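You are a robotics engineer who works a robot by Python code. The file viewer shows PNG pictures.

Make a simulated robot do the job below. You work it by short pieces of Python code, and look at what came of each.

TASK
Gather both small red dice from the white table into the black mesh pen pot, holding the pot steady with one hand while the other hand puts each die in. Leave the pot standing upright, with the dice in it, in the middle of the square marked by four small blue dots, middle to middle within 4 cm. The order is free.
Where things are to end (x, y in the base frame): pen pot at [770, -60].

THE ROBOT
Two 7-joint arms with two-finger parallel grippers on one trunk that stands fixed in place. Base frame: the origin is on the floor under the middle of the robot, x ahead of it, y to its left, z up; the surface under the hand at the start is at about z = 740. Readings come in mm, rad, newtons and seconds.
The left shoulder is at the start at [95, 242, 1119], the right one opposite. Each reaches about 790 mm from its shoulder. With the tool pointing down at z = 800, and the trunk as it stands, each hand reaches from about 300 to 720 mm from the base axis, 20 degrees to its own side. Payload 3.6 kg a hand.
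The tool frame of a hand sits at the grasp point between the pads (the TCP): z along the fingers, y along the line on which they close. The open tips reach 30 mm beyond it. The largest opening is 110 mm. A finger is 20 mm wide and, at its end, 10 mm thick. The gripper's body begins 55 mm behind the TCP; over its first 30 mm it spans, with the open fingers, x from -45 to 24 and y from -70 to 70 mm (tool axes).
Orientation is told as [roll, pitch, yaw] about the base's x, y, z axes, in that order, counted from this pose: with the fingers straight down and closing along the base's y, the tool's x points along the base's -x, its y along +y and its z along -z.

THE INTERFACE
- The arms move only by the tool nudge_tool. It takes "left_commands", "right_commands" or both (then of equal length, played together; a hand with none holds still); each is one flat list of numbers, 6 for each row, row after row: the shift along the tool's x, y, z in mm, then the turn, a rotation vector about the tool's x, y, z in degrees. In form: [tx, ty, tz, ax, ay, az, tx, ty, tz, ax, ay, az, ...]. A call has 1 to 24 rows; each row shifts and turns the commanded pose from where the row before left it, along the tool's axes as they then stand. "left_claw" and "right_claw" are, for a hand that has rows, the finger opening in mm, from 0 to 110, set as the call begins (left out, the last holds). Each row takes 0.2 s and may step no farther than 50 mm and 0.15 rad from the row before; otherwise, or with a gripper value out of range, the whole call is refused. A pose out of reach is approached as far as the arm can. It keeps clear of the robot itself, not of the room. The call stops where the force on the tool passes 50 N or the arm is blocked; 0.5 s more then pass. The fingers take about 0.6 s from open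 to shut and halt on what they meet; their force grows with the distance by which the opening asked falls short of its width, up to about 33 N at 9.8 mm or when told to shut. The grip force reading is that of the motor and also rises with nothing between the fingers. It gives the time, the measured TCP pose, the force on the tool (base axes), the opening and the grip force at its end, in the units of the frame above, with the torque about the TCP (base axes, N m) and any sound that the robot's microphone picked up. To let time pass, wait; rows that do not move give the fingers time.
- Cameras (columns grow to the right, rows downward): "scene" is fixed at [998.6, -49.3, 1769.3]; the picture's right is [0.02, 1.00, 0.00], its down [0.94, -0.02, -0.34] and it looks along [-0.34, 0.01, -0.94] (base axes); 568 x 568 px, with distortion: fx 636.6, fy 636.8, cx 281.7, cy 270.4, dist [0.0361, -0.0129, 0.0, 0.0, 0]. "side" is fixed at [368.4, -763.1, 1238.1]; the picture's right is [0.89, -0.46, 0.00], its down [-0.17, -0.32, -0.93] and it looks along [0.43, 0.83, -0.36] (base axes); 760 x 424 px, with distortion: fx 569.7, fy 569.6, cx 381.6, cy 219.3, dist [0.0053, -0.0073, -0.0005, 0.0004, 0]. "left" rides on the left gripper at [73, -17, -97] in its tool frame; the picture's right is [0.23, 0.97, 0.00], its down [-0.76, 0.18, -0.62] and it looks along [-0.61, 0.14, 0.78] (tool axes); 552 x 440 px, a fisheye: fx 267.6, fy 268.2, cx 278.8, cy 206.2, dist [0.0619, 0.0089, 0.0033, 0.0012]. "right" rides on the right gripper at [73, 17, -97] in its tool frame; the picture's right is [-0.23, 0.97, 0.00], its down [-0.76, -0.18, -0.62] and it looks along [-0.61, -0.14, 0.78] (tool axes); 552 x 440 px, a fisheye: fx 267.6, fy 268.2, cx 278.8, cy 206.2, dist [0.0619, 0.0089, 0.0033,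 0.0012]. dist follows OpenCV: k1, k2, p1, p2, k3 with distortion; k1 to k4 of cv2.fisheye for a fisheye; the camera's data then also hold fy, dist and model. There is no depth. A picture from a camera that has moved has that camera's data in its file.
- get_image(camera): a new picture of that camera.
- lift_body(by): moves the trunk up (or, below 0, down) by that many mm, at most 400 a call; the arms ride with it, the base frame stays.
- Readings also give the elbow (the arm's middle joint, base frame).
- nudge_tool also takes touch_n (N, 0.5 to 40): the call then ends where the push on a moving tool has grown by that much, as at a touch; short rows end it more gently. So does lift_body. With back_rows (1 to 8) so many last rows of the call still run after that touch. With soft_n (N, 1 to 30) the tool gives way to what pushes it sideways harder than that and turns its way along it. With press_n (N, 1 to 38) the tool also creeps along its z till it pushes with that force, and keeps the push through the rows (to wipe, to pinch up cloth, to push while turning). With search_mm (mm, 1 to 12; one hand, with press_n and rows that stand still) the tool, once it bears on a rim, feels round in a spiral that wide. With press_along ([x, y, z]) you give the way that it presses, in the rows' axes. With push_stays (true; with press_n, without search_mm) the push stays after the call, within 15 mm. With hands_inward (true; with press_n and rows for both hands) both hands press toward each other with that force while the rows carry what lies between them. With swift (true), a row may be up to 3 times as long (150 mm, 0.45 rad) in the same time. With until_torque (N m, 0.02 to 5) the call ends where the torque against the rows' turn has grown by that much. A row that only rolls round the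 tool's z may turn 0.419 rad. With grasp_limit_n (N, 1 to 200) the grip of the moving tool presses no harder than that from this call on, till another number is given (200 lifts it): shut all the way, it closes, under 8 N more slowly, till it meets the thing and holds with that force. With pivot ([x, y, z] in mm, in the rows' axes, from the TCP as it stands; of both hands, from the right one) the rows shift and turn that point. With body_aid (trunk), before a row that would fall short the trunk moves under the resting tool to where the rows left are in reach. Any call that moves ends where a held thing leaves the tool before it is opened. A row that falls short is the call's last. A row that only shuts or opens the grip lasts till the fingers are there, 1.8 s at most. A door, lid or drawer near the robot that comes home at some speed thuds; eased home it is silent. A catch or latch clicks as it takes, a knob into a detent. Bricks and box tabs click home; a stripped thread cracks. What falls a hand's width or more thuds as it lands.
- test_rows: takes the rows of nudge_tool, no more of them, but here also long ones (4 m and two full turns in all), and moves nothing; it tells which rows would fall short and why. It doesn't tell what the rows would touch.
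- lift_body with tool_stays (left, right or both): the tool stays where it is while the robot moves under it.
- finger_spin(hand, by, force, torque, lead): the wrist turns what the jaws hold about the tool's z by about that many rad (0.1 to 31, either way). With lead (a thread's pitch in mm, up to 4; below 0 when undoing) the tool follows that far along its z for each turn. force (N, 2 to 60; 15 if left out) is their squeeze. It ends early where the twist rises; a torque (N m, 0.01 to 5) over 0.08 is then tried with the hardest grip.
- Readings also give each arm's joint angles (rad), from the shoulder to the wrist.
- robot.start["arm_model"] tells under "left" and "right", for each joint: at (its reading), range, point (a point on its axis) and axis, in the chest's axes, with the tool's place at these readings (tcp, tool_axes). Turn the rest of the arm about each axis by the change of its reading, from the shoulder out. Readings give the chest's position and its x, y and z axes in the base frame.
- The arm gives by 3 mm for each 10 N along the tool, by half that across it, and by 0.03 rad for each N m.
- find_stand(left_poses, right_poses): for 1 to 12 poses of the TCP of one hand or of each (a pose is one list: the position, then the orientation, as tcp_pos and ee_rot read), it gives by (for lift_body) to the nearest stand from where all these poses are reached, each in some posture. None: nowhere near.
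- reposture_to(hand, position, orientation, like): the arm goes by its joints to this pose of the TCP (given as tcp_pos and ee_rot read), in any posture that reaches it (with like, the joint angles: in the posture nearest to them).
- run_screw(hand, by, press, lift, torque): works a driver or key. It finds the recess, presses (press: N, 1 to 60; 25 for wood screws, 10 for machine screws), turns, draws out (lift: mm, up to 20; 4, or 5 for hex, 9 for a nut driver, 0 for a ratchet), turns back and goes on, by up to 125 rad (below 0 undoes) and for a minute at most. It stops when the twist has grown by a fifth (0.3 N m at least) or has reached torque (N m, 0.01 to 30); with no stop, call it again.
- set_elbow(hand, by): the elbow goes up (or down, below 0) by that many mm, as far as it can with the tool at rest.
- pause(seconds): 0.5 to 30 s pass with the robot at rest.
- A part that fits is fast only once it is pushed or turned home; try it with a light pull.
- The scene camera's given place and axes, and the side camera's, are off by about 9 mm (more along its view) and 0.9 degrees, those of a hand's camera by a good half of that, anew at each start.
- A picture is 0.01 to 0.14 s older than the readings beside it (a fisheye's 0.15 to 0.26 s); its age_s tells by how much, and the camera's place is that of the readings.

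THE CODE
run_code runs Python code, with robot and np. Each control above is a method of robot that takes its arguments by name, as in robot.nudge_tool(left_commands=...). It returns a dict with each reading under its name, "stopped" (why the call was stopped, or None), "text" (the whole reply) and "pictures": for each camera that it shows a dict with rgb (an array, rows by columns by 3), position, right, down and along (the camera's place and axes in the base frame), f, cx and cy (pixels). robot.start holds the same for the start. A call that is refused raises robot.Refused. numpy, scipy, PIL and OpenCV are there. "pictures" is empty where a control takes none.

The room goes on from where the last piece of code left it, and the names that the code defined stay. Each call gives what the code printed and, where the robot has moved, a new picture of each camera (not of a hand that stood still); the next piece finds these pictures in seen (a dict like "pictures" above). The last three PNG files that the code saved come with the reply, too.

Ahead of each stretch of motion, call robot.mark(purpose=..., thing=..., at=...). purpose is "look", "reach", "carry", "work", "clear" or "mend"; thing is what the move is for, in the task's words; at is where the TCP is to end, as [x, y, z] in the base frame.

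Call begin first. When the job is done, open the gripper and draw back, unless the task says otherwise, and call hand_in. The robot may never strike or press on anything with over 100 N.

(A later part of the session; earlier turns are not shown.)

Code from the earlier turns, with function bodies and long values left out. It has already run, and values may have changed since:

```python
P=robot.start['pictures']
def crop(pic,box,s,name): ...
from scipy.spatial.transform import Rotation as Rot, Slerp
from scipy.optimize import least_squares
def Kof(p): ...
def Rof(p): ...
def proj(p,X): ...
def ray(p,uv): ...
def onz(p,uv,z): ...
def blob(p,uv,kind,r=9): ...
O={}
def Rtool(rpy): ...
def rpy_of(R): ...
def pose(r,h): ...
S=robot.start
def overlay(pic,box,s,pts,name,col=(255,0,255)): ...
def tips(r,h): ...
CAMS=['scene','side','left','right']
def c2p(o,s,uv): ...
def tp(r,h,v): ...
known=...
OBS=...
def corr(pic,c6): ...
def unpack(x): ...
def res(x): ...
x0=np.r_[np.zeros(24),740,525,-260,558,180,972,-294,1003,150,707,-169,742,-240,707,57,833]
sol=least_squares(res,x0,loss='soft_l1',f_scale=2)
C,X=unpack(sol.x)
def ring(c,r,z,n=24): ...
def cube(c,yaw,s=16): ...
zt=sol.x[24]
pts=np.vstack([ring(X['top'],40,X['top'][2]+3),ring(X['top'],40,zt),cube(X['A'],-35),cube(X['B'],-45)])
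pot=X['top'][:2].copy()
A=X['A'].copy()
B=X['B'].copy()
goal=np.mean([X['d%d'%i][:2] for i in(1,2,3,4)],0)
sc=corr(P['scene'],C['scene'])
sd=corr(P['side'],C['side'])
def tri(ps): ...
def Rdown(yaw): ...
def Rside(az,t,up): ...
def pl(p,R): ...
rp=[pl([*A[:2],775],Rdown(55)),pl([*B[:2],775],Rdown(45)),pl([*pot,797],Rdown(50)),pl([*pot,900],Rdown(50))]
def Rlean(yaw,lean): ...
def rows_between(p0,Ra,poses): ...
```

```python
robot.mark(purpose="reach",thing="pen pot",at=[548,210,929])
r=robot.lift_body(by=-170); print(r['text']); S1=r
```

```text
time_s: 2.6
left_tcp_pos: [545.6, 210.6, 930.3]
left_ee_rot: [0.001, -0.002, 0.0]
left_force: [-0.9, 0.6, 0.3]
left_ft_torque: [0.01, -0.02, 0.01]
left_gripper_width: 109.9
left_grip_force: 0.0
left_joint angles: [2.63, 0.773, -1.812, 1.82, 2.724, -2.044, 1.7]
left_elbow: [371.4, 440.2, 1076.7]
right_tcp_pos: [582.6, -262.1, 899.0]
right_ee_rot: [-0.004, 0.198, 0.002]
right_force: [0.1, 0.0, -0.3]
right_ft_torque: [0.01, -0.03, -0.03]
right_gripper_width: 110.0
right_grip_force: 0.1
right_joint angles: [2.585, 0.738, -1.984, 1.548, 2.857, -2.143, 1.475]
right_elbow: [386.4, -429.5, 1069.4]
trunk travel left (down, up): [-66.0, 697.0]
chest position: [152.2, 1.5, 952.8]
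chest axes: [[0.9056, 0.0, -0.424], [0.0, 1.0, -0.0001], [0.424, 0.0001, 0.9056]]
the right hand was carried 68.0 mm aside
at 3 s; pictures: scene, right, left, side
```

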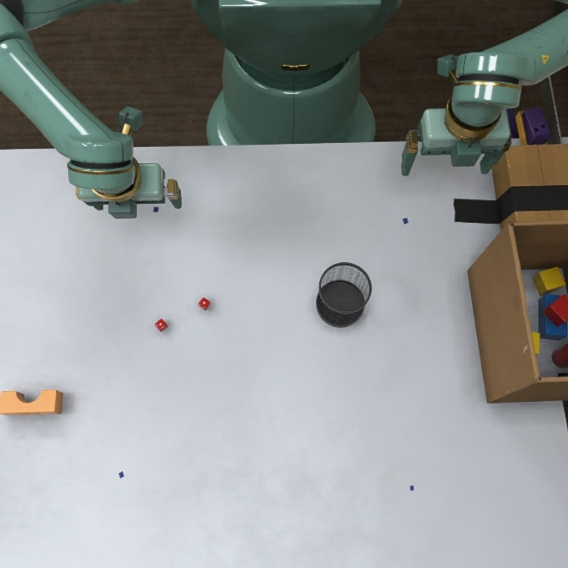

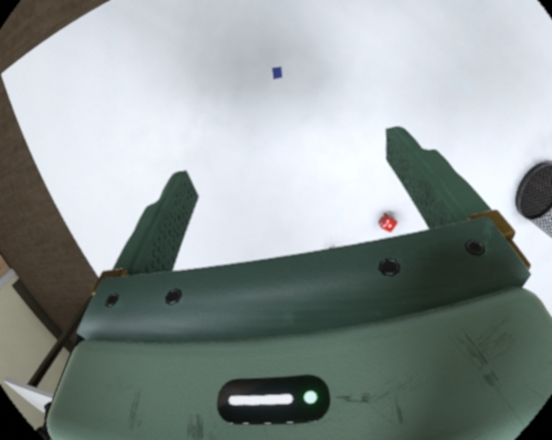

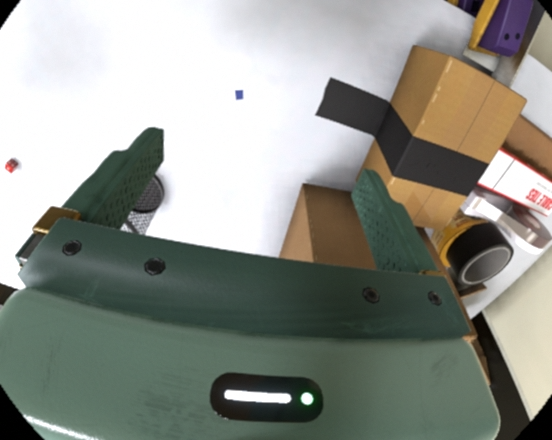

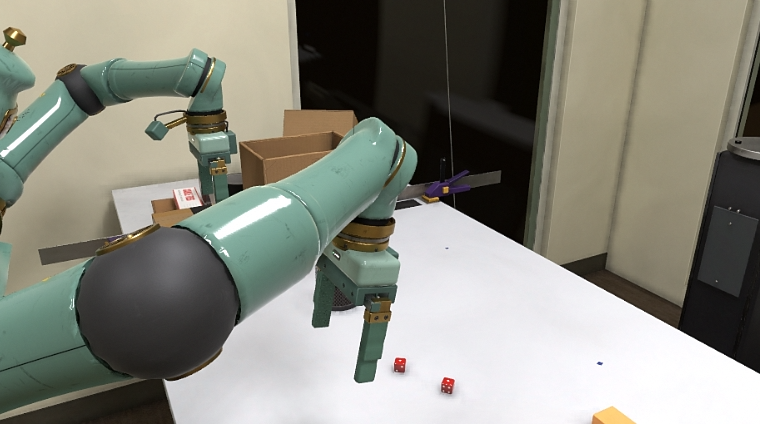

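```python
P1=dict(seen)
for c,n,uv in [('right','d1',(277,73)),('right','A',(388,222)),('left','d2',(239,95)),('left','A',(12,165))]:
    b=blob(P1[c],uv,'red' if n in 'AB' else 'dark',18 if n in 'AB' else 11)
    print(c,n,b,proj(corr(P1[c],C[c]),X[n]),onz(corr(P1[c],C[c]),b,X[n][2]))
    OBS.append((c,P1[c],n,b,0.7))
def unpack(x):
    C={c:x[6*i:6*i+6] for i,c in enumerate(CAMS)}; y=x[24:]; zt=y[0]
    X={n:np.array([y[1+2*i],y[2+2*i],zt+(7.3 if n in 'AB' else 0)]) for i,n in enumerate(['d1','d2','d3','d4','A','B'])}
    X['bot']=np.array([y[13],y[14],zt+4]); X['top']=np.array([y[13],y[14],y[15]])
    return C,X
sol=least_squares(res,sol.x,loss='soft_l1',f_scale=2); C,X=unpack(sol.x); print(C,X)
for h in('left','right'):
    p,R=pose(S1,h); print(h,R.T@(P1[h]['position']-p))
def boxpts(lo,hi,step=4,edges=False):
    g=[np.linspace(a,b,max(2,int((b-a)/step)+1)) for a,b in zip(lo,hi)]
    G=np.stack(np.meshgrid(*g,indexing='ij'),-1).reshape(-1,3)
    k=(np.isclose(G,lo)|np.isclose(G,hi)).sum(1); return G[k>=(2 if edges else 1)]
def hand(h,w,edges=False):
    L=[boxpts((-24,-54,-103),(24,54,-55),edges=edges),boxpts((-45,-16,-98),(-24,16,-62),edges=edges)]
    for s in(-1,1):
        for x,t,z0,z1 in((10,10,3,30),(11,14,-42,3),(13,15,-68,-42)):
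            L.append(boxpts((-x,w/2,z0),(x,w/2+t,z1),edges=edges)*[1,s,1])
    for z in np.arange(-105,-150,-20 if edges else -5): L.append(ring((0,0),37,z,40))
    sg=-1 if h=='left' else 1
    Rc=np.array([[-.23*sg,.97,0],[-.76,-.18*sg,-.62],[-.61,-.14*sg,.78]]).T
    L.append(boxpts((-13,-13,-27),(13,13,0),edges=edges)@Rc.T+[73,17*sg,-97])
    return np.vstack(L)
def handw(h,p,R,w,edges=False): return hand(h,w,edges)@R.T+p
pts=np.vstack([handw(h,*pose(S1,h),110,True) for h in('left','right')])
overlay(corr(P1['side'],C['side']),(130,90,260,210),8,pts,'a.png')
overlay(corr(P1['scene'],C['scene']),(390,30,530,190),6,pts,'b.png')
overlay(corr(P1['side'],C['side']),(290,200,430,400),5,pts,'c.png')
```

```text
right d1 [276.71  72.25] [[276.85  73.71]] [ 527.67 -260.08  742.11]
right A [387.88 223.49] [[386.84 223.7 ]] [ 707.62 -169.96  750.11]
left d2 [238.8   94.22] [[238.42  95.42]] [560.08 179.66 742.11]
left A [  9.2  166.99] [[  9.55 166.32]] [ 709.1  -172.69  750.11]
{'scene': array([ 0.78,  7.03, -5.9 , -0.48,  0.03,  0.  ]), 'side': array([-3.94, -7.02, -5.54, -0.4 ,  0.34,  0.07]), 'left': array([7.07, 5.08, 5.48, 0.23, 0.32, 0.33]), 'right': array([-3.43,  3.16,  3.65,  0.13,  0.34,  0.12])} {'d1': array([ 528.12, -259.75,  742.86]), 'd2': array([560.6 , 179.56, 742.86]), 'd3': array([ 973.4 , -294.26,  742.86]), 'd4': array([1003.79,  149.74,  742.86]), 'A': array([ 707.03, -170.53,  750.16]), 'B': array([ 741.51, -241.44,  750.16]), 'bot': array([710.75,  56.42, 746.86]), 'top': array([710.75,  56.42, 835.79])}
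left [ 72.61 -17.3  -96.76]
right [ 72.66  18.02 -95.54]
at 3 s; pictures: a.png, b.png, c.png
```

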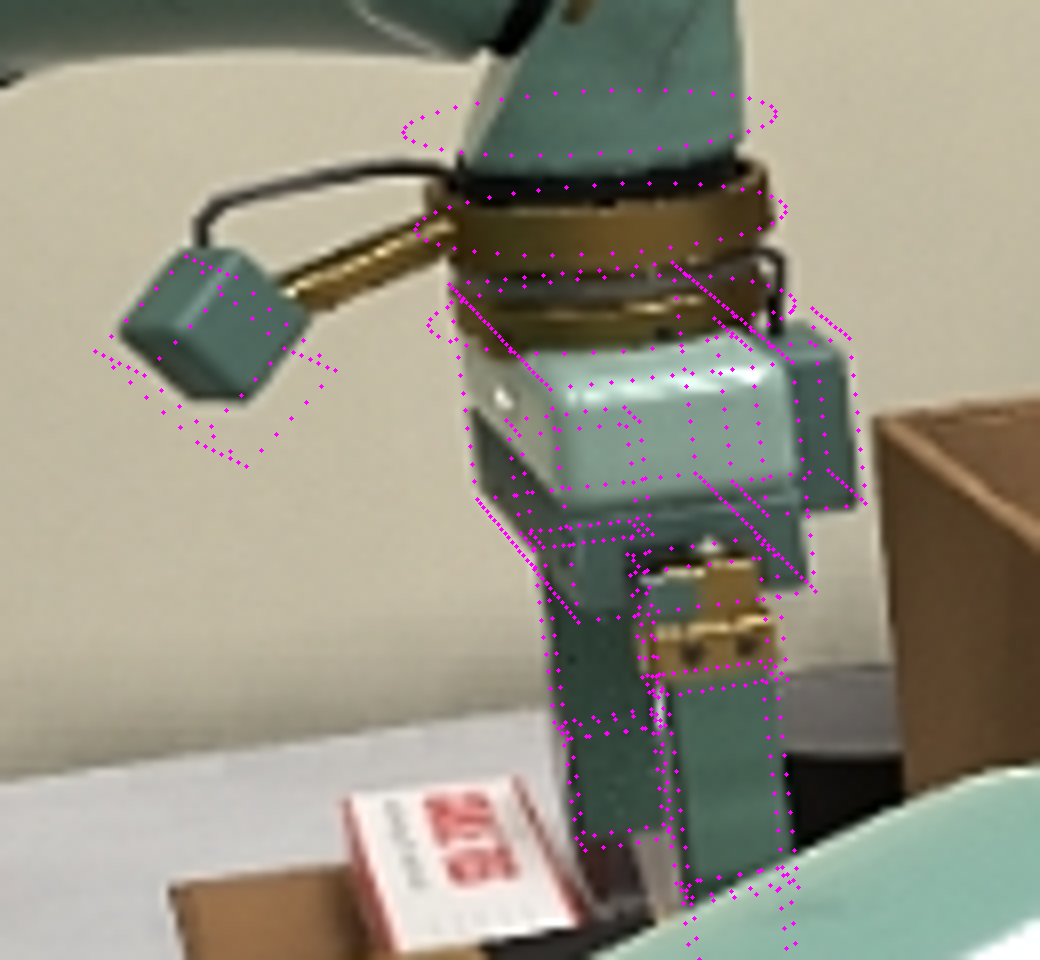

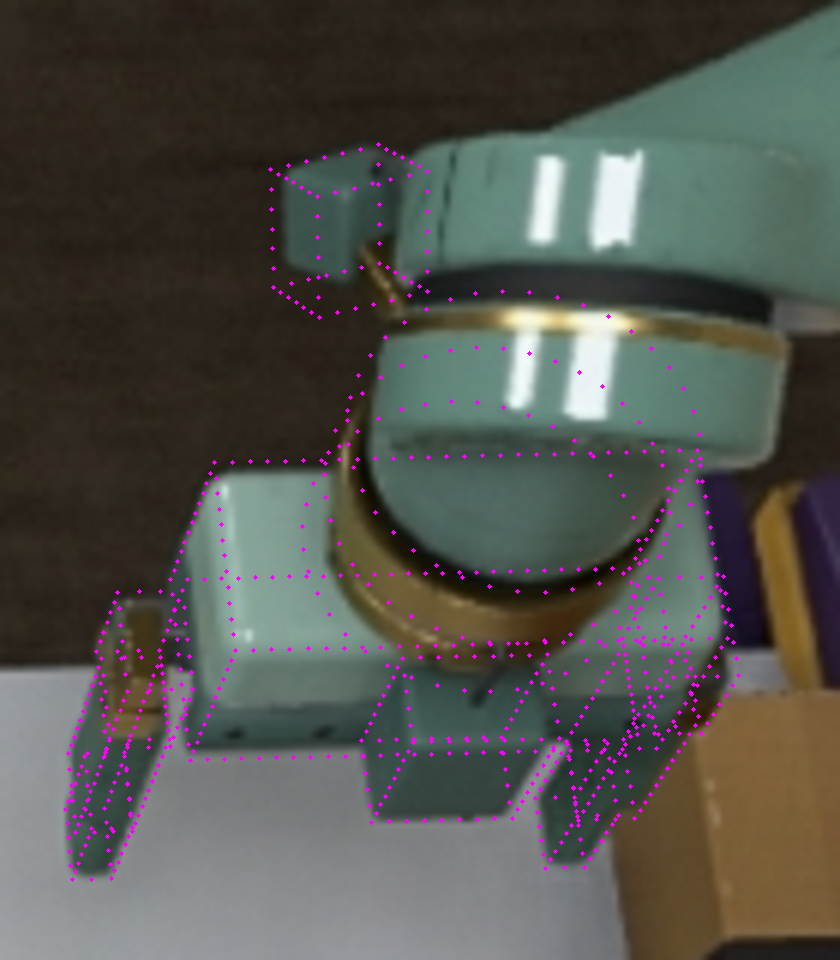

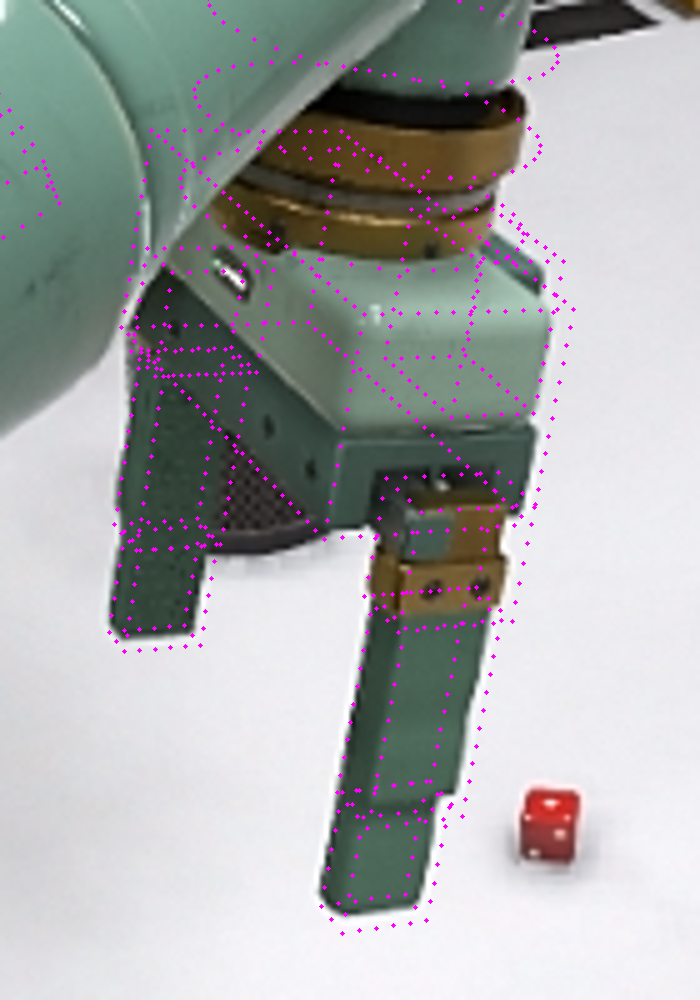

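```python
from scipy.spatial import cKDTree
pot=X['top'][:2].copy(); A=X['A'].copy(); B=X['B'].copy(); ZT=742; RIM=838.5
potpts=np.vstack([ring(pot,rr,z,90) for z in np.linspace(ZT,RIM,33) for rr in(37.5,41)]); pt=cKDTree(potpts)
HL=hand('left',80); HLb=HL[HL[:,2]<-50]; HR=hand('right',15); HRo=hand('right',23)
out=[]
for t,gz in((25,786),(28,781),(30,778)):
  for az in(-10,-20,-30):
    RL=Rside(az,t,0); pL=np.r_[pot,gz]-16*RL[:,2]; WL=HL@RL.T+pL; lt=cKDTree(WL)
    print(t,az,'table',round(WL[:,2].min()-ZT,1),'pot',round(pt.query(HLb@RL.T+pL)[0].min(),1),end=' : ')
    for psi in(10,25,40,55):
        R=Rlean(psi,15); f=np.r_[np.cos(np.radians(psi)),np.sin(np.radians(psi)),0]
        for tz in range(775,830,3):
            p=np.r_[pot,tz]+f*10-30*R[:,2]; W=HRo@R.T+p
            d1=lt.query(W,distance_upper_bound=30)[0].min()
            if d1>12: break
        print((psi,tz,round(pt.query(W,distance_upper_bound=30)[0].min(),1)),end=' ')
    print()
AM=S['arm_model']
def fk(h,q,r):
    m=AM[h]; R=np.eye(3); t=np.zeros(3); ps=[];ax=[]
    for i in range(7):
        a=np.array(m['axis'][i]); a/=np.linalg.norm(a); p=np.array(m['point'][i]); ps.append(R@p+t); ax.append(R@a)
        Ri=Rot.from_rotvec(a*(q[i]-m['at'][i])).as_matrix(); t=R@(p-Ri@p)+t; R=R@Ri
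    Cx=np.array(r['chest axes']).T; cp=np.array(r['chest position'])
    return Cx@(R@np.array(m['tcp'])+t)+cp, Cx@R@np.array(m['tool_axes']).T, np.array(ps)@Cx.T+cp, np.array(ax)@Cx.T
def ik(h,q,p,R,r):
    q=np.array(q,float)
    for _ in range(60):
        pp,RR,ps,ax=fk(h,q,r); e=np.r_[(p-pp)/300,Rot.from_matrix(R@RR.T).as_rotvec()]
        if np.linalg.norm(e)<1e-4: break
        J=np.vstack([np.cross(ax,pp-ps).T/300,ax.T]); q+=J.T@np.linalg.solve(J@J.T+1e-3*np.eye(6),e)
    return q,ps,np.linalg.norm(e)
print(fk('left',S1['left_joint angles'],S1)[0],fk('right',S1['right_joint angles'],S1)[0])
def interp(p0,Ra,p1,Rb,n):
    sl=Slerp([0,1],Rot.from_matrix([Ra,Rb])); return [(p0+(p1-p0)*s,sl(s).as_matrix()) for s in np.linspace(0,1,n+1)[1:]]
for az in(-10,-20,-30):
    RL=Rside(az,28,0); pL=np.r_[pot,781]-16*RL[:,2]; f=np.r_[np.cos(np.radians(az)),np.sin(np.radians(az)),0]
    pre=pL-f*70+[0,0,25]; q=S1['left_joint angles']; print(az)
    for i,(p,R) in enumerate(interp(*pose(S1,'left'),pre,RL,12)+interp(pre,RL,pL,RL,3)+interp(pL,RL,pL+np.r_[goal-pot,0],RL,3)):
        q,ps,e=ik('left',q,p,R,S1)
        if i%3==2: print(q,ps[3],ps[5],round(e,4))
```

```text
25 -10 table 4.5 pot 13.3 : (10, 796, np.float64(8.4)) (25, 799, np.float64(8.4)) (40, 805, np.float64(8.4)) (55, 805, np.float64(8.4)) 
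25 -20 table 4.5 pot 13.4 : (10, 799, np.float64(8.4)) (25, 805, np.float64(8.4)) (40, 805, np.float64(8.4)) (55, 802, np.float64(8.4)) 
25 -30 table 4.5 pot 13.3 : (10, 802, np.float64(8.4)) (25, 805, np.float64(8.4)) (40, 805, np.float64(8.4)) (55, 796, np.float64(8.4)) 
28 -10 table 7.8 pot 10.5 : (10, 799, np.float64(8.4)) (25, 802, np.float64(8.4)) (40, 805, np.float64(8.4)) (55, 805, np.float64(8.4)) 
28 -20 table 7.8 pot 10.6 : (10, 799, np.float64(8.4)) (25, 805, np.float64(8.4)) (40, 805, np.float64(8.4)) (55, 802, np.float64(8.4)) 
28 -30 table 7.8 pot 10.5 : (10, 802, np.float64(8.4)) (25, 805, np.float64(8.4)) (40, 805, np.float64(8.4)) (55, 796, np.float64(8.4)) 
30 -10 table 10.4 pot 8.6 : (10, 802, np.float64(8.4)) (25, 802, np.float64(8.4)) (40, 805, np.float64(8.4)) (55, 805, np.float64(8.4)) 
30 -20 table 10.4 pot 8.7 : (10, 799, np.float64(8.4)) (25, 805, np.float64(8.4)) (40, 808, np.float64(8.4)) (55, 805, np.float64(8.4)) 
30 -30 table 10.4 pot 8.6 : (10, 805, np.float64(8.4)) (25, 805, np.float64(8.4)) (40, 805, np.float64(8.4)) (55, 799, np.float64(8.4)) 
[544.98 212.56 930.38] [ 581.01 -260.19  898.64]
-10
[ 2.51  0.77 -1.72  1.98  2.3  -1.8   1.73] [ 386.35  438.86 1058.68] [ 515.28  180.92 1084.08] 0.0
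[ 2.39  0.73 -1.7   2.12  1.85 -1.64  1.84] [ 404.36  429.83 1035.86] [ 489.37  153.11 1034.59] 0.0
[ 2.26  0.66 -1.74  2.2   1.38 -1.6   2.03] [ 427.36  410.71 1005.97] [470.86 126.36 973.32] 0.0
[ 2.1   0.55 -1.82  2.18  0.91 -1.64  2.19] [449.6  382.89 963.2 ] [462.65 100.08 902.65] 0.0
[ 2.05  0.47 -1.84  1.89  0.78 -1.39  2.04] [460.71 359.32 949.31] [531.59  87.92 877.64] 0.0
[ 2.02  0.07 -1.8   1.37  0.84 -1.26  1.92] [482.96 237.12 940.85] [588.5  -24.95 877.64] 0.0
-20
[ 2.49  0.79 -1.69  1.98  2.3  -1.8   1.67] [ 383.96  445.03 1052.26] [ 516.93  189.87 1084.04] 0.0
[ 2.34  0.79 -1.64  2.13  1.84 -1.6   1.69] [ 396.88  445.11 1021.07] [ 493.4   172.51 1034.45] 0.0
[ 2.17  0.77 -1.65  2.21  1.33 -1.46  1.77] [411.71 438.79 981.91] [478.12 157.14 973.13] 0.0
[ 1.97  0.72 -1.68  2.21  0.78 -1.37  1.83] [423.79 426.14 931.67] [474.   142.5  902.64] 0.0
[ 1.93  0.58 -1.7   1.9   0.7  -1.17  1.73] [445.9  389.13 919.96] [539.78 118.56 877.64] 0.0
[ 1.93  0.17 -1.68  1.42  0.75 -1.08  1.65] [480.92 267.95 917.97] [596.7    5.69 877.64] 0.0
-30
[ 2.47  0.81 -1.67  1.98  2.3  -1.79  1.6 ] [ 381.93  450.33 1046.04] [ 519.66  198.54 1083.97] 0.0
[ 2.29  0.85 -1.59  2.11  1.85 -1.55  1.53] [ 389.6   457.46 1007.52] [ 500.04  191.19 1034.21] 0.0
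[ 2.09  0.86 -1.56  2.19  1.34 -1.32  1.49] [395.41 459.87 962.55] [490.03 186.46 972.83] 0.0
[ 1.85  0.84 -1.54  2.17  0.78 -1.07  1.45] [397.48 455.66 910.31] [492.54 182.31 902.64] 0.0
[ 1.83  0.65 -1.56  1.88  0.73 -0.94  1.38] [431.23 409.15 897.16] [553.17 147.31 877.64] 0.0
[ 1.85  0.24 -1.57  1.43  0.76 -0.89  1.32] [475.87 290.18 897.41] [610.09  34.43 877.64] 0.0
at 3 s; pictures: none, as the robot has not moved
```

```python
shR=fk('right',S1['right_joint angles'],S1)[2][1]
HRs=HRo[::2]
for up,t,gz,az in((0,30,779,-20),(1,15,785,-20)):
    RL=Rside(az,t,up); pL=np.r_[pot,gz]-16*RL[:,2]; WL=HL@RL.T+pL; lt=cKDTree(WL); best=[]
    print(up,'table',round(WL[:,2].min()-ZT,1),'pot',round(pt.query(HLb@RL.T+pL)[0].min(),1))
    for psi in(25,40,55,70):
      for lean in(10,15):
        for ld in(30,55,75):
          R=Rot.from_rotvec(np.radians(lean)*np.array([np.sin(np.radians(ld)),-np.cos(np.radians(ld)),0])).as_matrix()@Rdown(psi)
          f=np.r_[np.cos(np.radians(ld)),np.sin(np.radians(ld)),0]; g=np.r_[np.cos(np.radians(az)),np.sin(np.radians(az)),0]
          for sh in(0,4):
            for tz in range(772,812,4):
              p=np.r_[pot,tz]+f*(RIM-tz)*np.tan(np.radians(lean))*.7+g*sh-30*R[:,2]; W=HRs@R.T+p
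              d1=lt.query(W,distance_upper_bound=14)[0].min()
              if d1>12:
                d2=pt.query(W,distance_upper_bound=14)[0].min(); rr=np.linalg.norm(p-190*R[:,2]-shR)
                if d2>6 and rr<596: best.append((tz,psi,lean,ld,sh,round(float(d2),1),round(float(rr)))); break
    print(sorted(best)[:12])
```

```text
0 table 11.4 pot 8.6
[(792, 25, 10, 55, 0, 8.0, 592), (792, 70, 15, 75, 0, 7.9, 588), (796, 25, 10, 30, 4, 6.2, 591), (796, 25, 10, 55, 4, 6.0, 594), (796, 40, 15, 75, 0, 6.7, 588), (796, 55, 10, 55, 4, 6.0, 594), (796, 55, 15, 75, 0, 7.2, 588), (796, 70, 10, 55, 0, 8.1, 592), (796, 70, 10, 55, 4, 6.0, 594), (800, 25, 10, 30, 0, 8.8, 588), (800, 25, 15, 55, 0, 6.4, 577), (800, 40, 10, 30, 4, 6.3, 591)]
1 table 19.7 pot 21.5
[(772, 40, 10, 30, 0, 7.5, 589), (772, 40, 10, 55, 0, 7.1, 592), (772, 55, 10, 30, 0, 6.3, 589), (772, 55, 10, 55, 0, 8.2, 592), (772, 70, 10, 55, 0, 7.1, 592), (776, 25, 10, 30, 0, 8.2, 589), (776, 55, 15, 55, 0, 7.2, 578), (776, 70, 10, 30, 0, 7.1, 589), (776, 70, 15, 75, 0, 6.6, 588), (780, 40, 15, 30, 0, 6.6, 573), (780, 70, 15, 55, 0, 6.0, 578), (784, 55, 15, 75, 0, 6.1, 588)]
at 3 s; pictures: none, as the robot has not moved
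```

```python
from scipy.interpolate import PchipInterpolator
from math import comb
def ease(n,a=0.25):
    t=np.linspace(0,1,2001); v=np.minimum(1,np.minimum(t,1-t)/a+0.15); s=np.cumsum(v); s=(s-s[0])/(s[-1]-s[0])
    return np.interp(np.linspace(0,1,n+1)[1:],t,s)
def bez(cp,Ra,Rb,n,r0=0,r1=1):
    cp=np.array(cp,float); k=len(cp)-1; u=np.linspace(0,1,400)
    c=sum(comb(k,i)*((1-u)**(k-i)*u**i)[:,None]*cp[i] for i in range(k+1))
    L=np.r_[0,np.cumsum(np.linalg.norm(np.diff(c,axis=0),axis=1))]; L/=max(L[-1],1e-9)
    sl=Slerp([0,1],Rot.from_matrix([Ra,Rb]))
    return [(np.array([np.interp(s,L,c[:,j]) for j in range(3)]),sl(np.clip((s-r0)/(r1-r0),0,1)).as_matrix()) for s in ease(n)]
def chk(rows):
    a=np.array(rows).reshape(-1,6); return len(a),np.linalg.norm(a[:,:3],axis=1).max().round(1),np.linalg.norm(a[:,3:],axis=1).max().round(2)
AZ=-20; RL=Rside(AZ,30,0); fL=np.r_[np.cos(np.radians(AZ)),np.sin(np.radians(AZ)),0]
pL=np.r_[pot,779]-16*RL[:,2]; preL=pL-65*RL[:,2]
p0,Ra=pose(S1,'left'); pathL=bez([p0,preL-45*RL[:,2],preL],Ra,RL,12); rowsL=rows_between(p0,Ra,pathL)
RA=Rdown(55); hovA=np.r_[A[:2],822]
p0,Ra=pose(S1,'right'); pathR=bez([p0,hovA+[0,0,50],hovA],Ra,RA,12); rowsR=rows_between(p0,Ra,pathR)
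print(chk(rowsL),chk(rowsR),preL,pL)
for p,R in pathL:
    W=handw('left',p,R,110); print(p,W.min(0),W.max(0),pt.query(W)[0].min().round())
print(robot.test_rows(left_commands=rowsL+rows_between(preL,RL,[(pL,RL)]),right_commands=rowsR+[0,0,47,0,0,0])['text'])
```

```text
(12, np.float64(20.3), np.float64(6.39)) (12, np.float64(18.6), np.float64(5.69)) [644.83  80.41 819.5 ] [697.73  61.16 787.  ]
[548.14 205.88 926.73] [441.87 135.96 896.08] [ 591.08  276.35 1072.95] 145.0
[553.42 196.23 919.39] [439.97 126.67 887.52] [ 592.25  267.85 1067.48] 134.0
[561.27 182.26 908.68] [438.44 112.67 875.45] [ 593.82  255.61 1058.18] 118.0
[569.78 167.7  897.38] [438.56  97.98 863.3 ] [ 595.4   242.94 1046.72] 102.0
[578.58 153.34 886.06] [440.63  83.59 851.74] [ 608.45  230.51 1033.53] 87.0
[587.75 139.23 874.72] [444.78  69.56 840.77] [ 622.18  218.34 1018.63] 73.0
[597.38 125.44 863.36] [450.64  55.74 830.39] [ 636.06  206.5  1002.09] 60.0
[607.63 112.12 851.98] [458.16  41.8  820.58] [650.19 195.09 984.02] 49.0
[618.76  99.52 840.62] [468.38  28.66 811.36] [664.78 184.35 964.49] 41.0
[630.58  88.74 829.92] [481.04  17.43 803.2 ] [679.47 175.26 944.78] 34.0
[639.82  82.65 822.8 ] [490.35  11.09 794.11] [690.42 170.28 930.84] 29.0
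[644.83  80.41 819.5 ] [495.59   8.74 785.87] [696.18 168.55 924.04] 27.0
every row is in reach
at 3 s; pictures: scene, side
```

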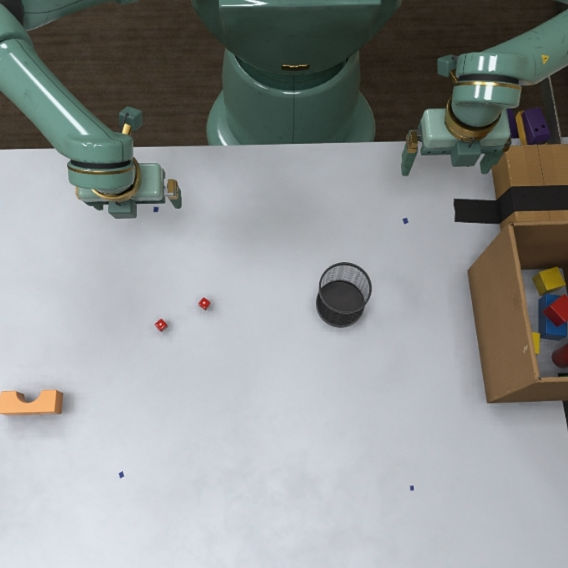

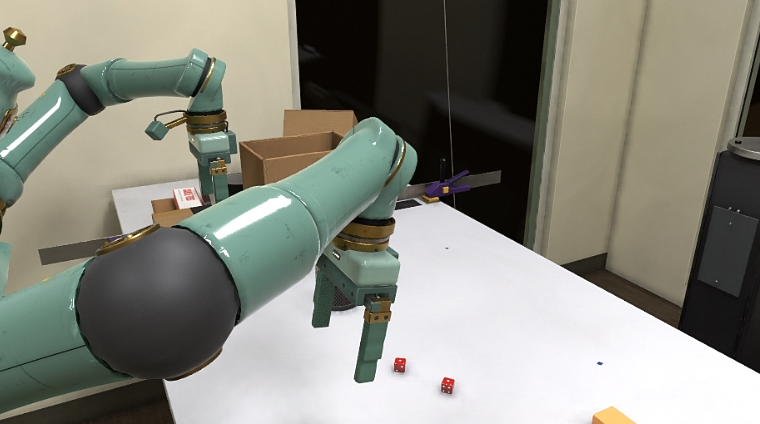

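```python
robot.mark(purpose="reach",thing="pen pot",at=[float(v) for v in pL.round()])
r=robot.nudge_tool(left_commands=rowsL,right_commands=rowsR,left_claw=110,right_claw=40); print(r['text']); S2=r
```

```text
time_s: 5.5
left_tcp_pos: [645.8, 80.6, 818.5]
left_ee_rot: [-0.002, -1.042, -0.348]
left_force: [0.2, 0.2, -0.5]
left_ft_torque: [0.01, -0.01, -0.01]
left_gripper_width: 109.9
left_grip_force: 0.1
left_joint angles: [2.016, 0.693, -1.679, 2.15, 0.86, -1.33, 1.784]
left_elbow: [431.0, 418.3, 940.8]
right_tcp_pos: [705.7, -171.4, 818.2]
right_ee_rot: [0.005, 0.001, 0.952]
right_force: [-0.1, 0.0, 0.2]
right_ft_torque: [-0.02, -0.03, -0.01]
right_gripper_width: 40.3
right_grip_force: 0.2
right_joint angles: [2.135, 0.391, -1.573, 1.086, 2.342, -2.046, 0.433]
right_elbow: [469.2, -333.8, 981.6]
left joints allow a turn about the tool's z of: [5.585, -2.618]
right joints allow a turn about the tool's z of: [2.967, -3.84]
trunk travel left (down, up): [-66.0, 697.0]
chest position: [153.1, 0.2, 951.0]
chest axes: [[0.9047, 0.0, -0.4261], [0.0, 1.0, 0.0], [0.4261, 0.0, 0.9047]]
at 5 s; pictures: scene, right, left, side
```

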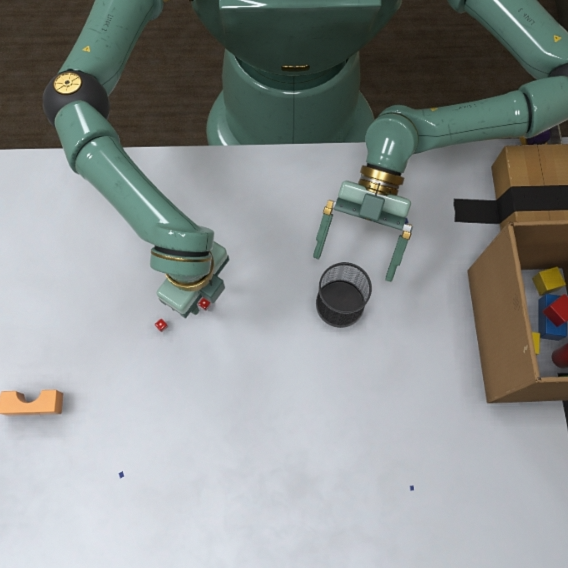

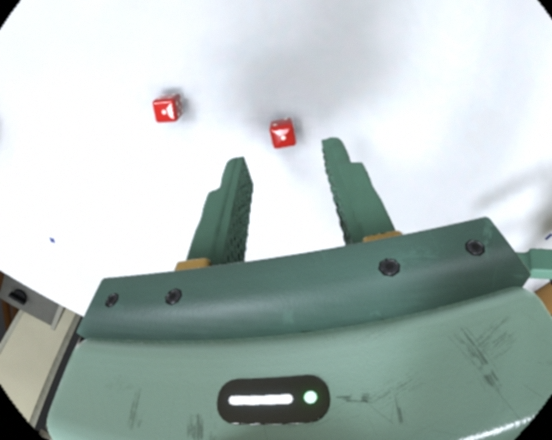

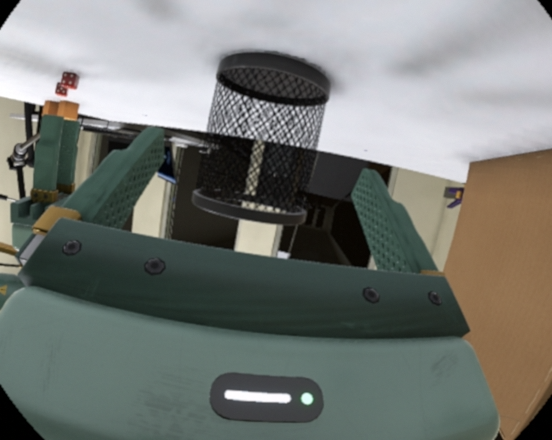

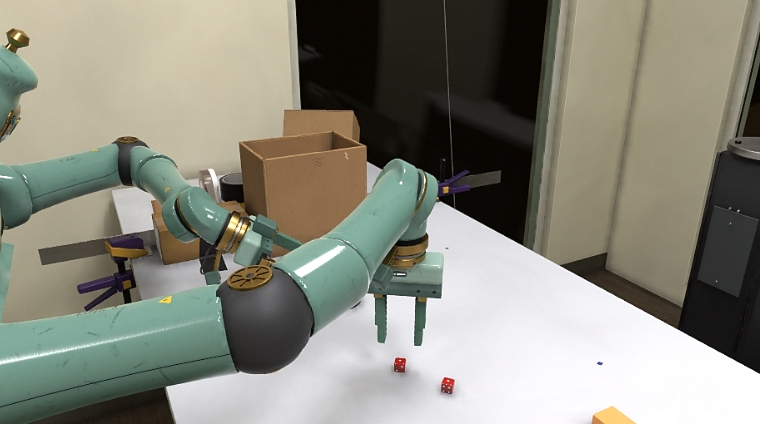

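```python
P2=dict(seen)
pts=np.vstack([ring(pot,41,RIM),ring(pot,41,ZT),cube(A,-35,14.5),cube(B,-45,14.5),tips(S2,'left'),tips(S2,'right')])
overlay(corr(P2['left'],C['left']),(30,30,400,240),4,pts,'a.png',(0,255,0))
overlay(corr(P2['right'],C['right']),(140,80,370,210),6,pts,'b.png',(0,0,255))
overlay(corr(P2['side'],C['side']),(360,300,470,400),8,pts,'c.png',(0,0,255))
for h in('left','right'):
    p,R=pose(S2,h); print(h,R.T@(P2[h]['position']-p))
for c,n,uv in [('right','A',(283,133)),('right','B',(167,108))]:
    b=blob(P2[c],uv,'red',28); print(n,b,onz(corr(P2[c],C[c]),b,749.5),X[n])
```

```text
left [ 71.9  -18.04 -97.44]
right [ 71.96  15.73 -97.95]
A [282.38 134.31] [ 707.43 -170.77  749.5 ] [ 707.03 -170.53  750.16]
B [164.81 109.87] [ 743.29 -241.98  749.5 ] [ 741.51 -241.44  750.16]
at 5 s; pictures: a.png, b.png, c.png
```

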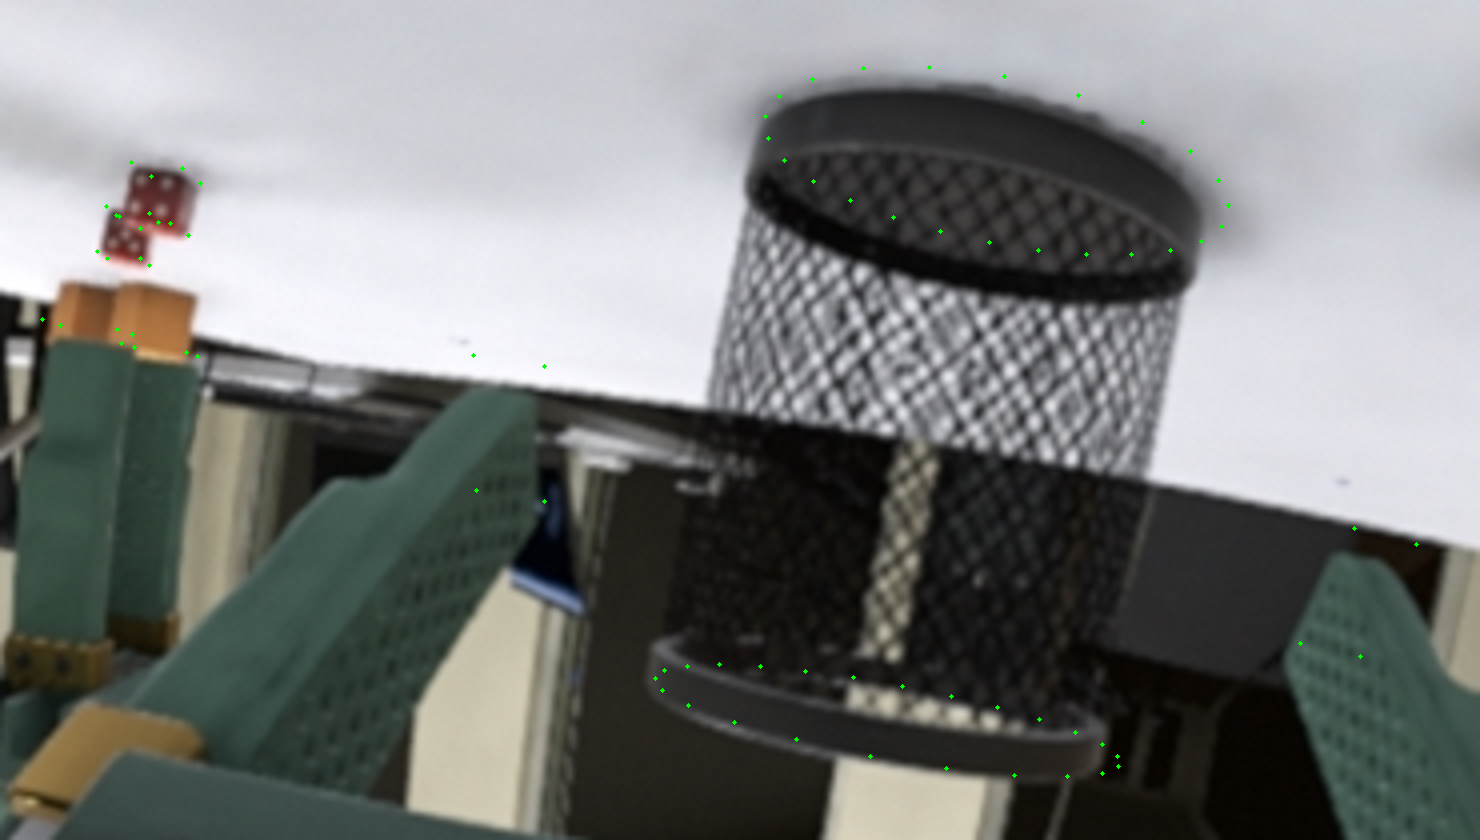

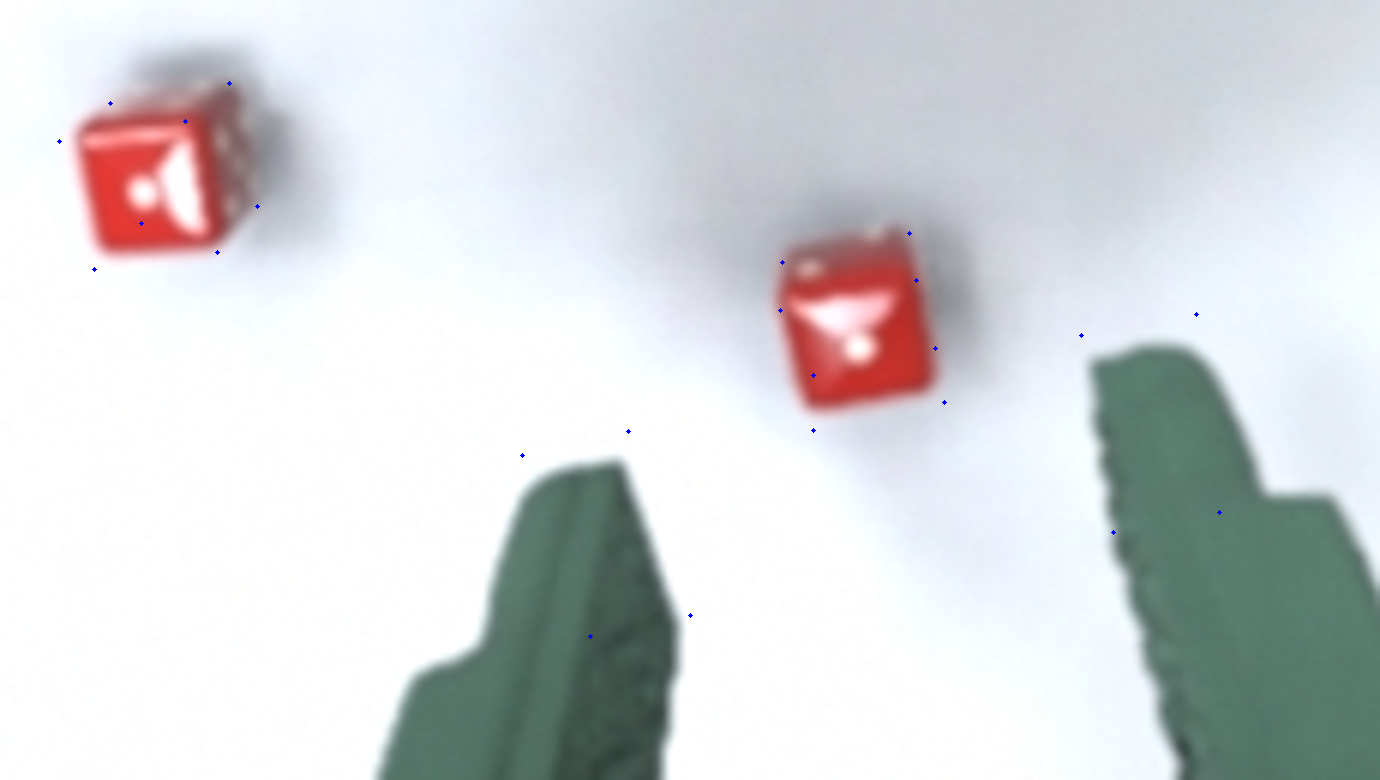

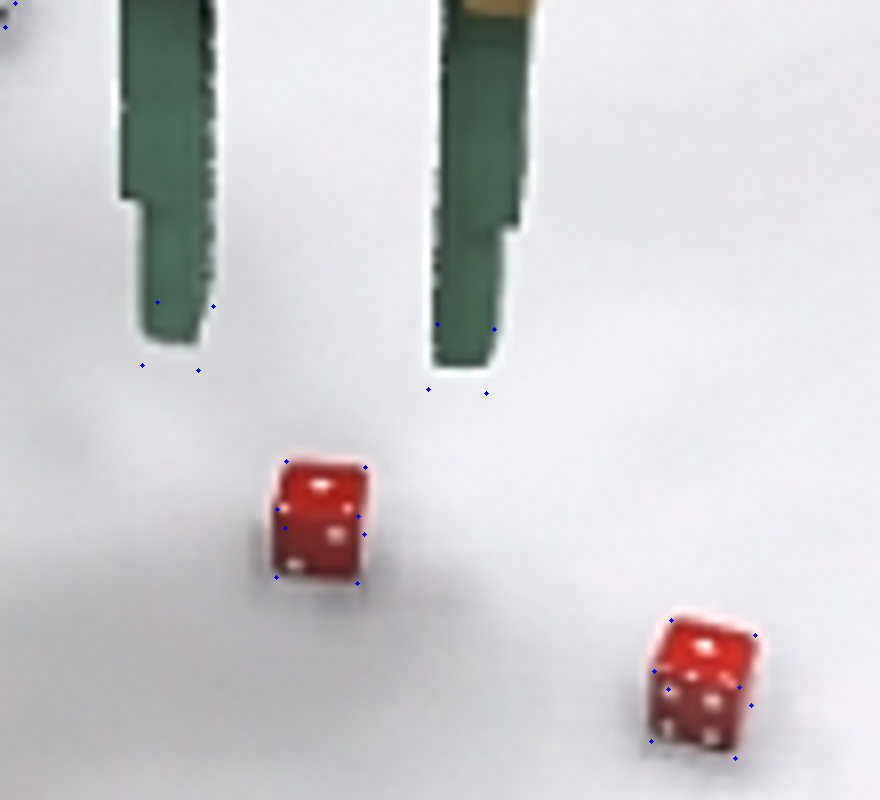

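```python
pL2=pL+RL@np.array([0,-1.0,0])+[0,0,1.5]
rows=rows_between(preL,RL,bez([preL,pL2],RL,RL,6))
r=robot.nudge_tool(left_commands=rows); print(r['stopped'],r['left_tcp_pos'],r['left_force'])
if r['stopped'] is None and np.linalg.norm(r['left_force'])<3:
    r=robot.nudge_tool(left_commands=[0]*6,left_claw=0,grasp_limit_n=15)
print(r['text']); S3=r
```

```text
None [698.6, 62.6, 787.0] [1.0, -0.2, -0.1]
time_s: 9.8
left_tcp_pos: [698.4, 62.8, 786.6]
left_ee_rot: [0.0, -1.045, -0.349]
left_force: [0.0, 0.5, -0.5]
left_mean force: [-0.05, -0.05, 0.16]
left_ft_torque: [0.03, 0.03, -0.01]
left_gripper_width: 79.3
left_grip_force: 12.5
left_joint angles: [1.948, 0.579, -1.696, 1.901, 0.759, -1.169, 1.698]
left_elbow: [449.4, 388.1, 921.1]
right_tcp_pos: [705.8, -171.2, 818.0]
right_ee_rot: [0.007, 0.002, 0.952]
right_force: [-0.7, 0.6, 0.0]
right_mean force: [0.05, 0.22, 0.08]
right_ft_torque: [0.0, 0.03, 0.01]
right_gripper_width: 40.3
right_grip_force: 0.1
right_joint angles: [2.131, 0.387, -1.573, 1.08, 2.342, -2.046, 0.429]
right_elbow: [468.2, -335.2, 981.1]
left joints allow a turn about the tool's z of: [5.585, -2.793]
trunk travel left (down, up): [-66.0, 697.0]
chest position: [154.5, -0.8, 952.3]
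chest axes: [[0.9052, 0.0, -0.425], [0.0, 1.0, 0.0], [0.425, 0.0, 0.9052]]
at 10 s; pictures: scene, left, side
```

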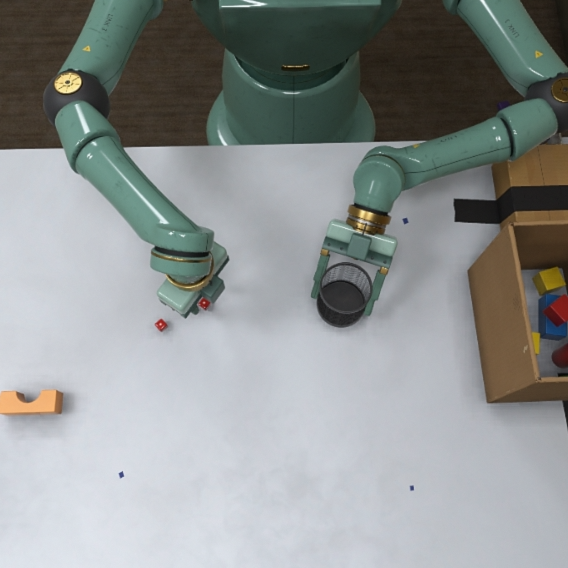

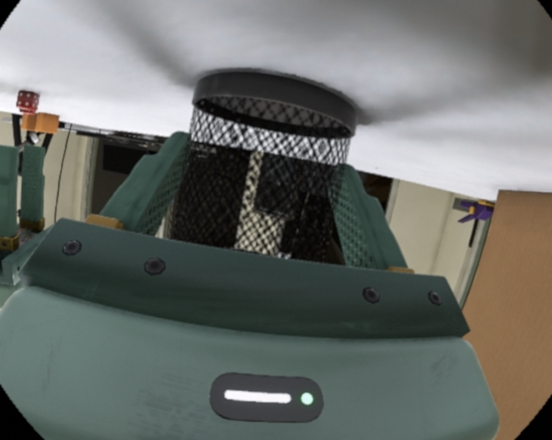

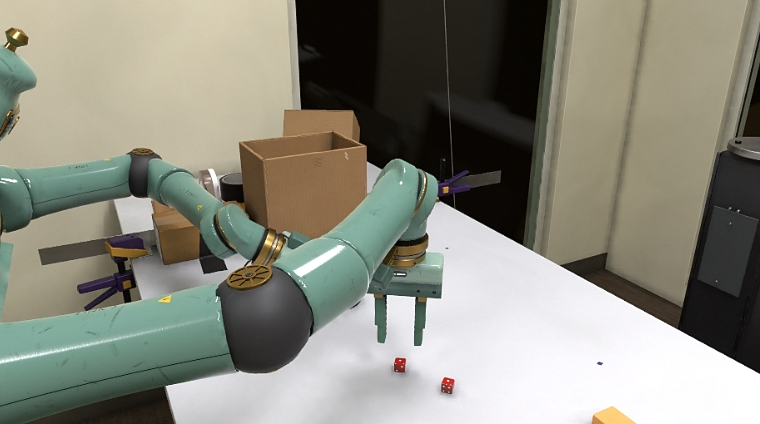

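```python
gA=hovA-[0,0,44]
robot.mark(purpose="reach",thing="first red die",at=[float(v) for v in gA.round()])
r=robot.nudge_tool(right_commands=rows_between(hovA,RA,bez([hovA,gA],RA,RA,5)),touch_n=5); print(r['stopped'],r['right_tcp_pos'],r['right_force'])
if r['stopped'] is None and np.linalg.norm(r['right_force'])<3:
    r=robot.nudge_tool(right_commands=[0]*6,right_claw=0,grasp_limit_n=12)
print(r['text']); S4=r
```

```text
None [705.6, -170.4, 776.8] [-0.2, 0.0, 0.1]
time_s: 15.3
left_tcp_pos: [698.3, 62.7, 786.6]
left_ee_rot: [-0.001, -1.045, -0.349]
left_force: [-0.1, 0.1, 0.3]
left_mean force: [-0.08, 0.07, 0.04]
left_ft_torque: [0.01, -0.03, 0.01]
left_gripper_width: 79.2
left_grip_force: 13.1
left_joint angles: [1.948, 0.579, -1.696, 1.901, 0.759, -1.169, 1.698]
left_elbow: [449.4, 388.1, 921.1]
right_tcp_pos: [705.9, -171.8, 775.4]
right_ee_rot: [0.0, -0.001, 0.955]
right_force: [0.9, -0.6, -1.0]
right_mean force: [0.08, -0.25, -0.1]
right_ft_torque: [0.03, 0.02, 0.0]
right_gripper_width: 15.3
right_grip_force: 10.0
right_joint angles: [2.047, 0.403, -1.566, 1.115, 2.236, -1.958, 0.4]
right_elbow: [468.6, -338.0, 957.2]
right joints allow a turn about the tool's z of: [2.967, -3.84]
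trunk travel left (down, up): [-66.0, 697.0]
chest position: [154.5, -0.8, 952.4]
chest axes: [[0.9052, 0.0, -0.425], [0.0, 1.0, 0.0001], [0.425, 0.0, 0.9052]]
at 15 s; pictures: scene, right, side
```

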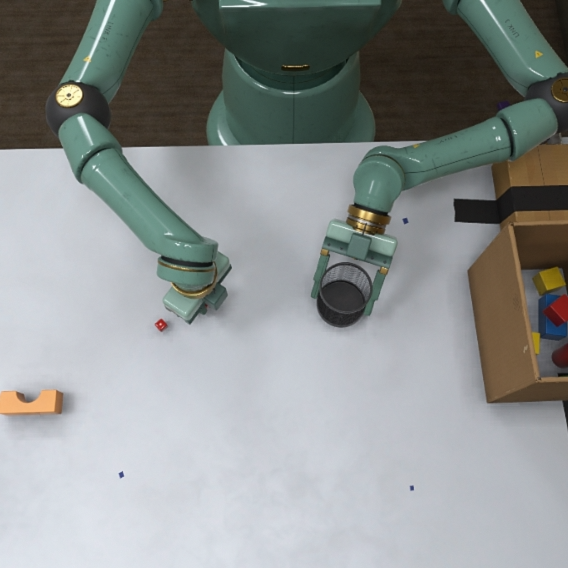

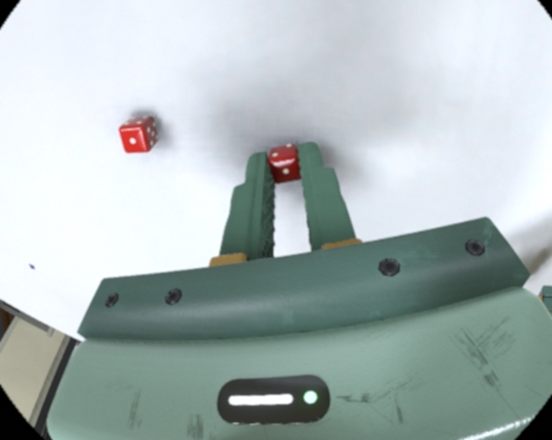

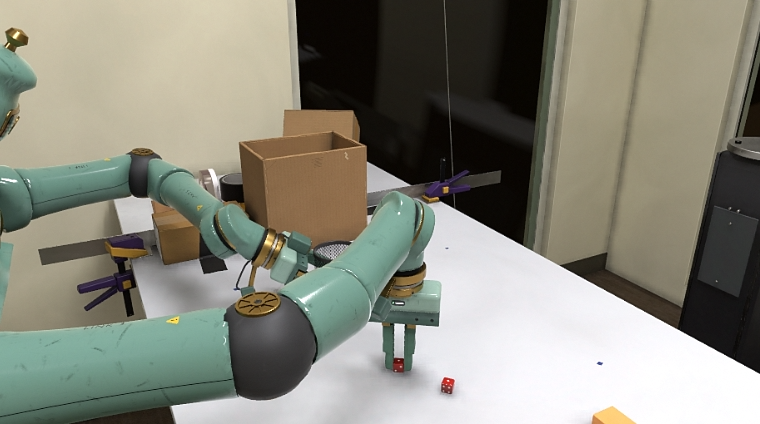

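```python
ld=66; lean=15; psi=55; tz=798
RP=Rot.from_rotvec(np.radians(lean)*np.array([np.sin(np.radians(ld)),-np.cos(np.radians(ld)),0])).as_matrix()@Rdown(psi)
fP=np.r_[np.cos(np.radians(ld)),np.sin(np.radians(ld)),0]
inP=np.r_[pot,tz]+fP*7.5+fL*1-30*RP[:,2]; overP=inP-62*RP[:,2]+fP*5
lt=cKDTree(handw('left',pL2,RL,80))
path=bez([gA,gA+[0,0,130],overP+[0,-25,75],overP],RA,RP,12,0.08,0.8); path2=bez([overP,inP],RP,RP,5)
for p,R in path+path2:
    W=handw('right',p,R,24); print(p,'pot',pt.query(W)[0].min().round(1),'left',lt.query(W)[0].min().round(1),'reach',np.linalg.norm(p-190*R[:,2]-shR).round())
rows=rows_between(gA,RA,path+path2); print(chk(rows),robot.test_rows(right_commands=rows)['text'])
overlay(corr(seen['scene'],C['scene']),(290,190,420,340),7,np.vstack([ring(pot,41,RIM),handw('left',pL2,RL,80,True)]),'a.png')
crop(seen['side'],(360,300,470,400),8,'b.png')
```

```text
[ 707.03 -170.15  787.93] pot 138.3 left 134.8 reach 543.0
[ 707.03 -166.96  808.02] pot 137.7 left 140.5 reach 544.0
[ 707.03 -156.56  835.8 ] pot 138.1 left 140.1 reach 546.0
[ 707.04 -139.15  861.71] pot 132.3 left 128.5 reach 549.0
[ 707.05 -116.66  883.4 ] pot 110.2 left 115.9 reach 553.0
[707.05 -90.54 900.54] pot 88.9 left 105.5 reach 559.0
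[707.06 -61.85 912.93] pot 70.9 left 91.8 reach 564.0
[707.07 -31.41 919.96] pot 59.5 left 78.3 reach 570.0
[707.08  -0.22 920.02] pot 52.0 left 57.7 reach 575.0
[707.09  27.56 910.22] pot 39.2 left 36.1 reach 583.0
[707.09  41.63 895.82] pot 25.7 left 24.5 reach 585.0
[707.09  45.74 886.87] pot 19.1 left 22.0 reach 584.0
[707.69  47.1  878.81] pot 14.0 left 22.0 reach 584.0
[708.79  49.56 864.21] pot 12.0 left 17.7 reach 583.0
[709.89  52.02 849.6 ] pot 7.9 left 17.7 reach 583.0
[710.98  54.48 835.  ] pot 6.6 left 17.5 reach 583.0
[711.58  55.84 826.98] pot 6.1 left 10.8 reach 583.0
(17, np.float64(31.2), np.float64(2.12)) every row is in reach
at 15 s; pictures: scene, side, a.png, b.png
```

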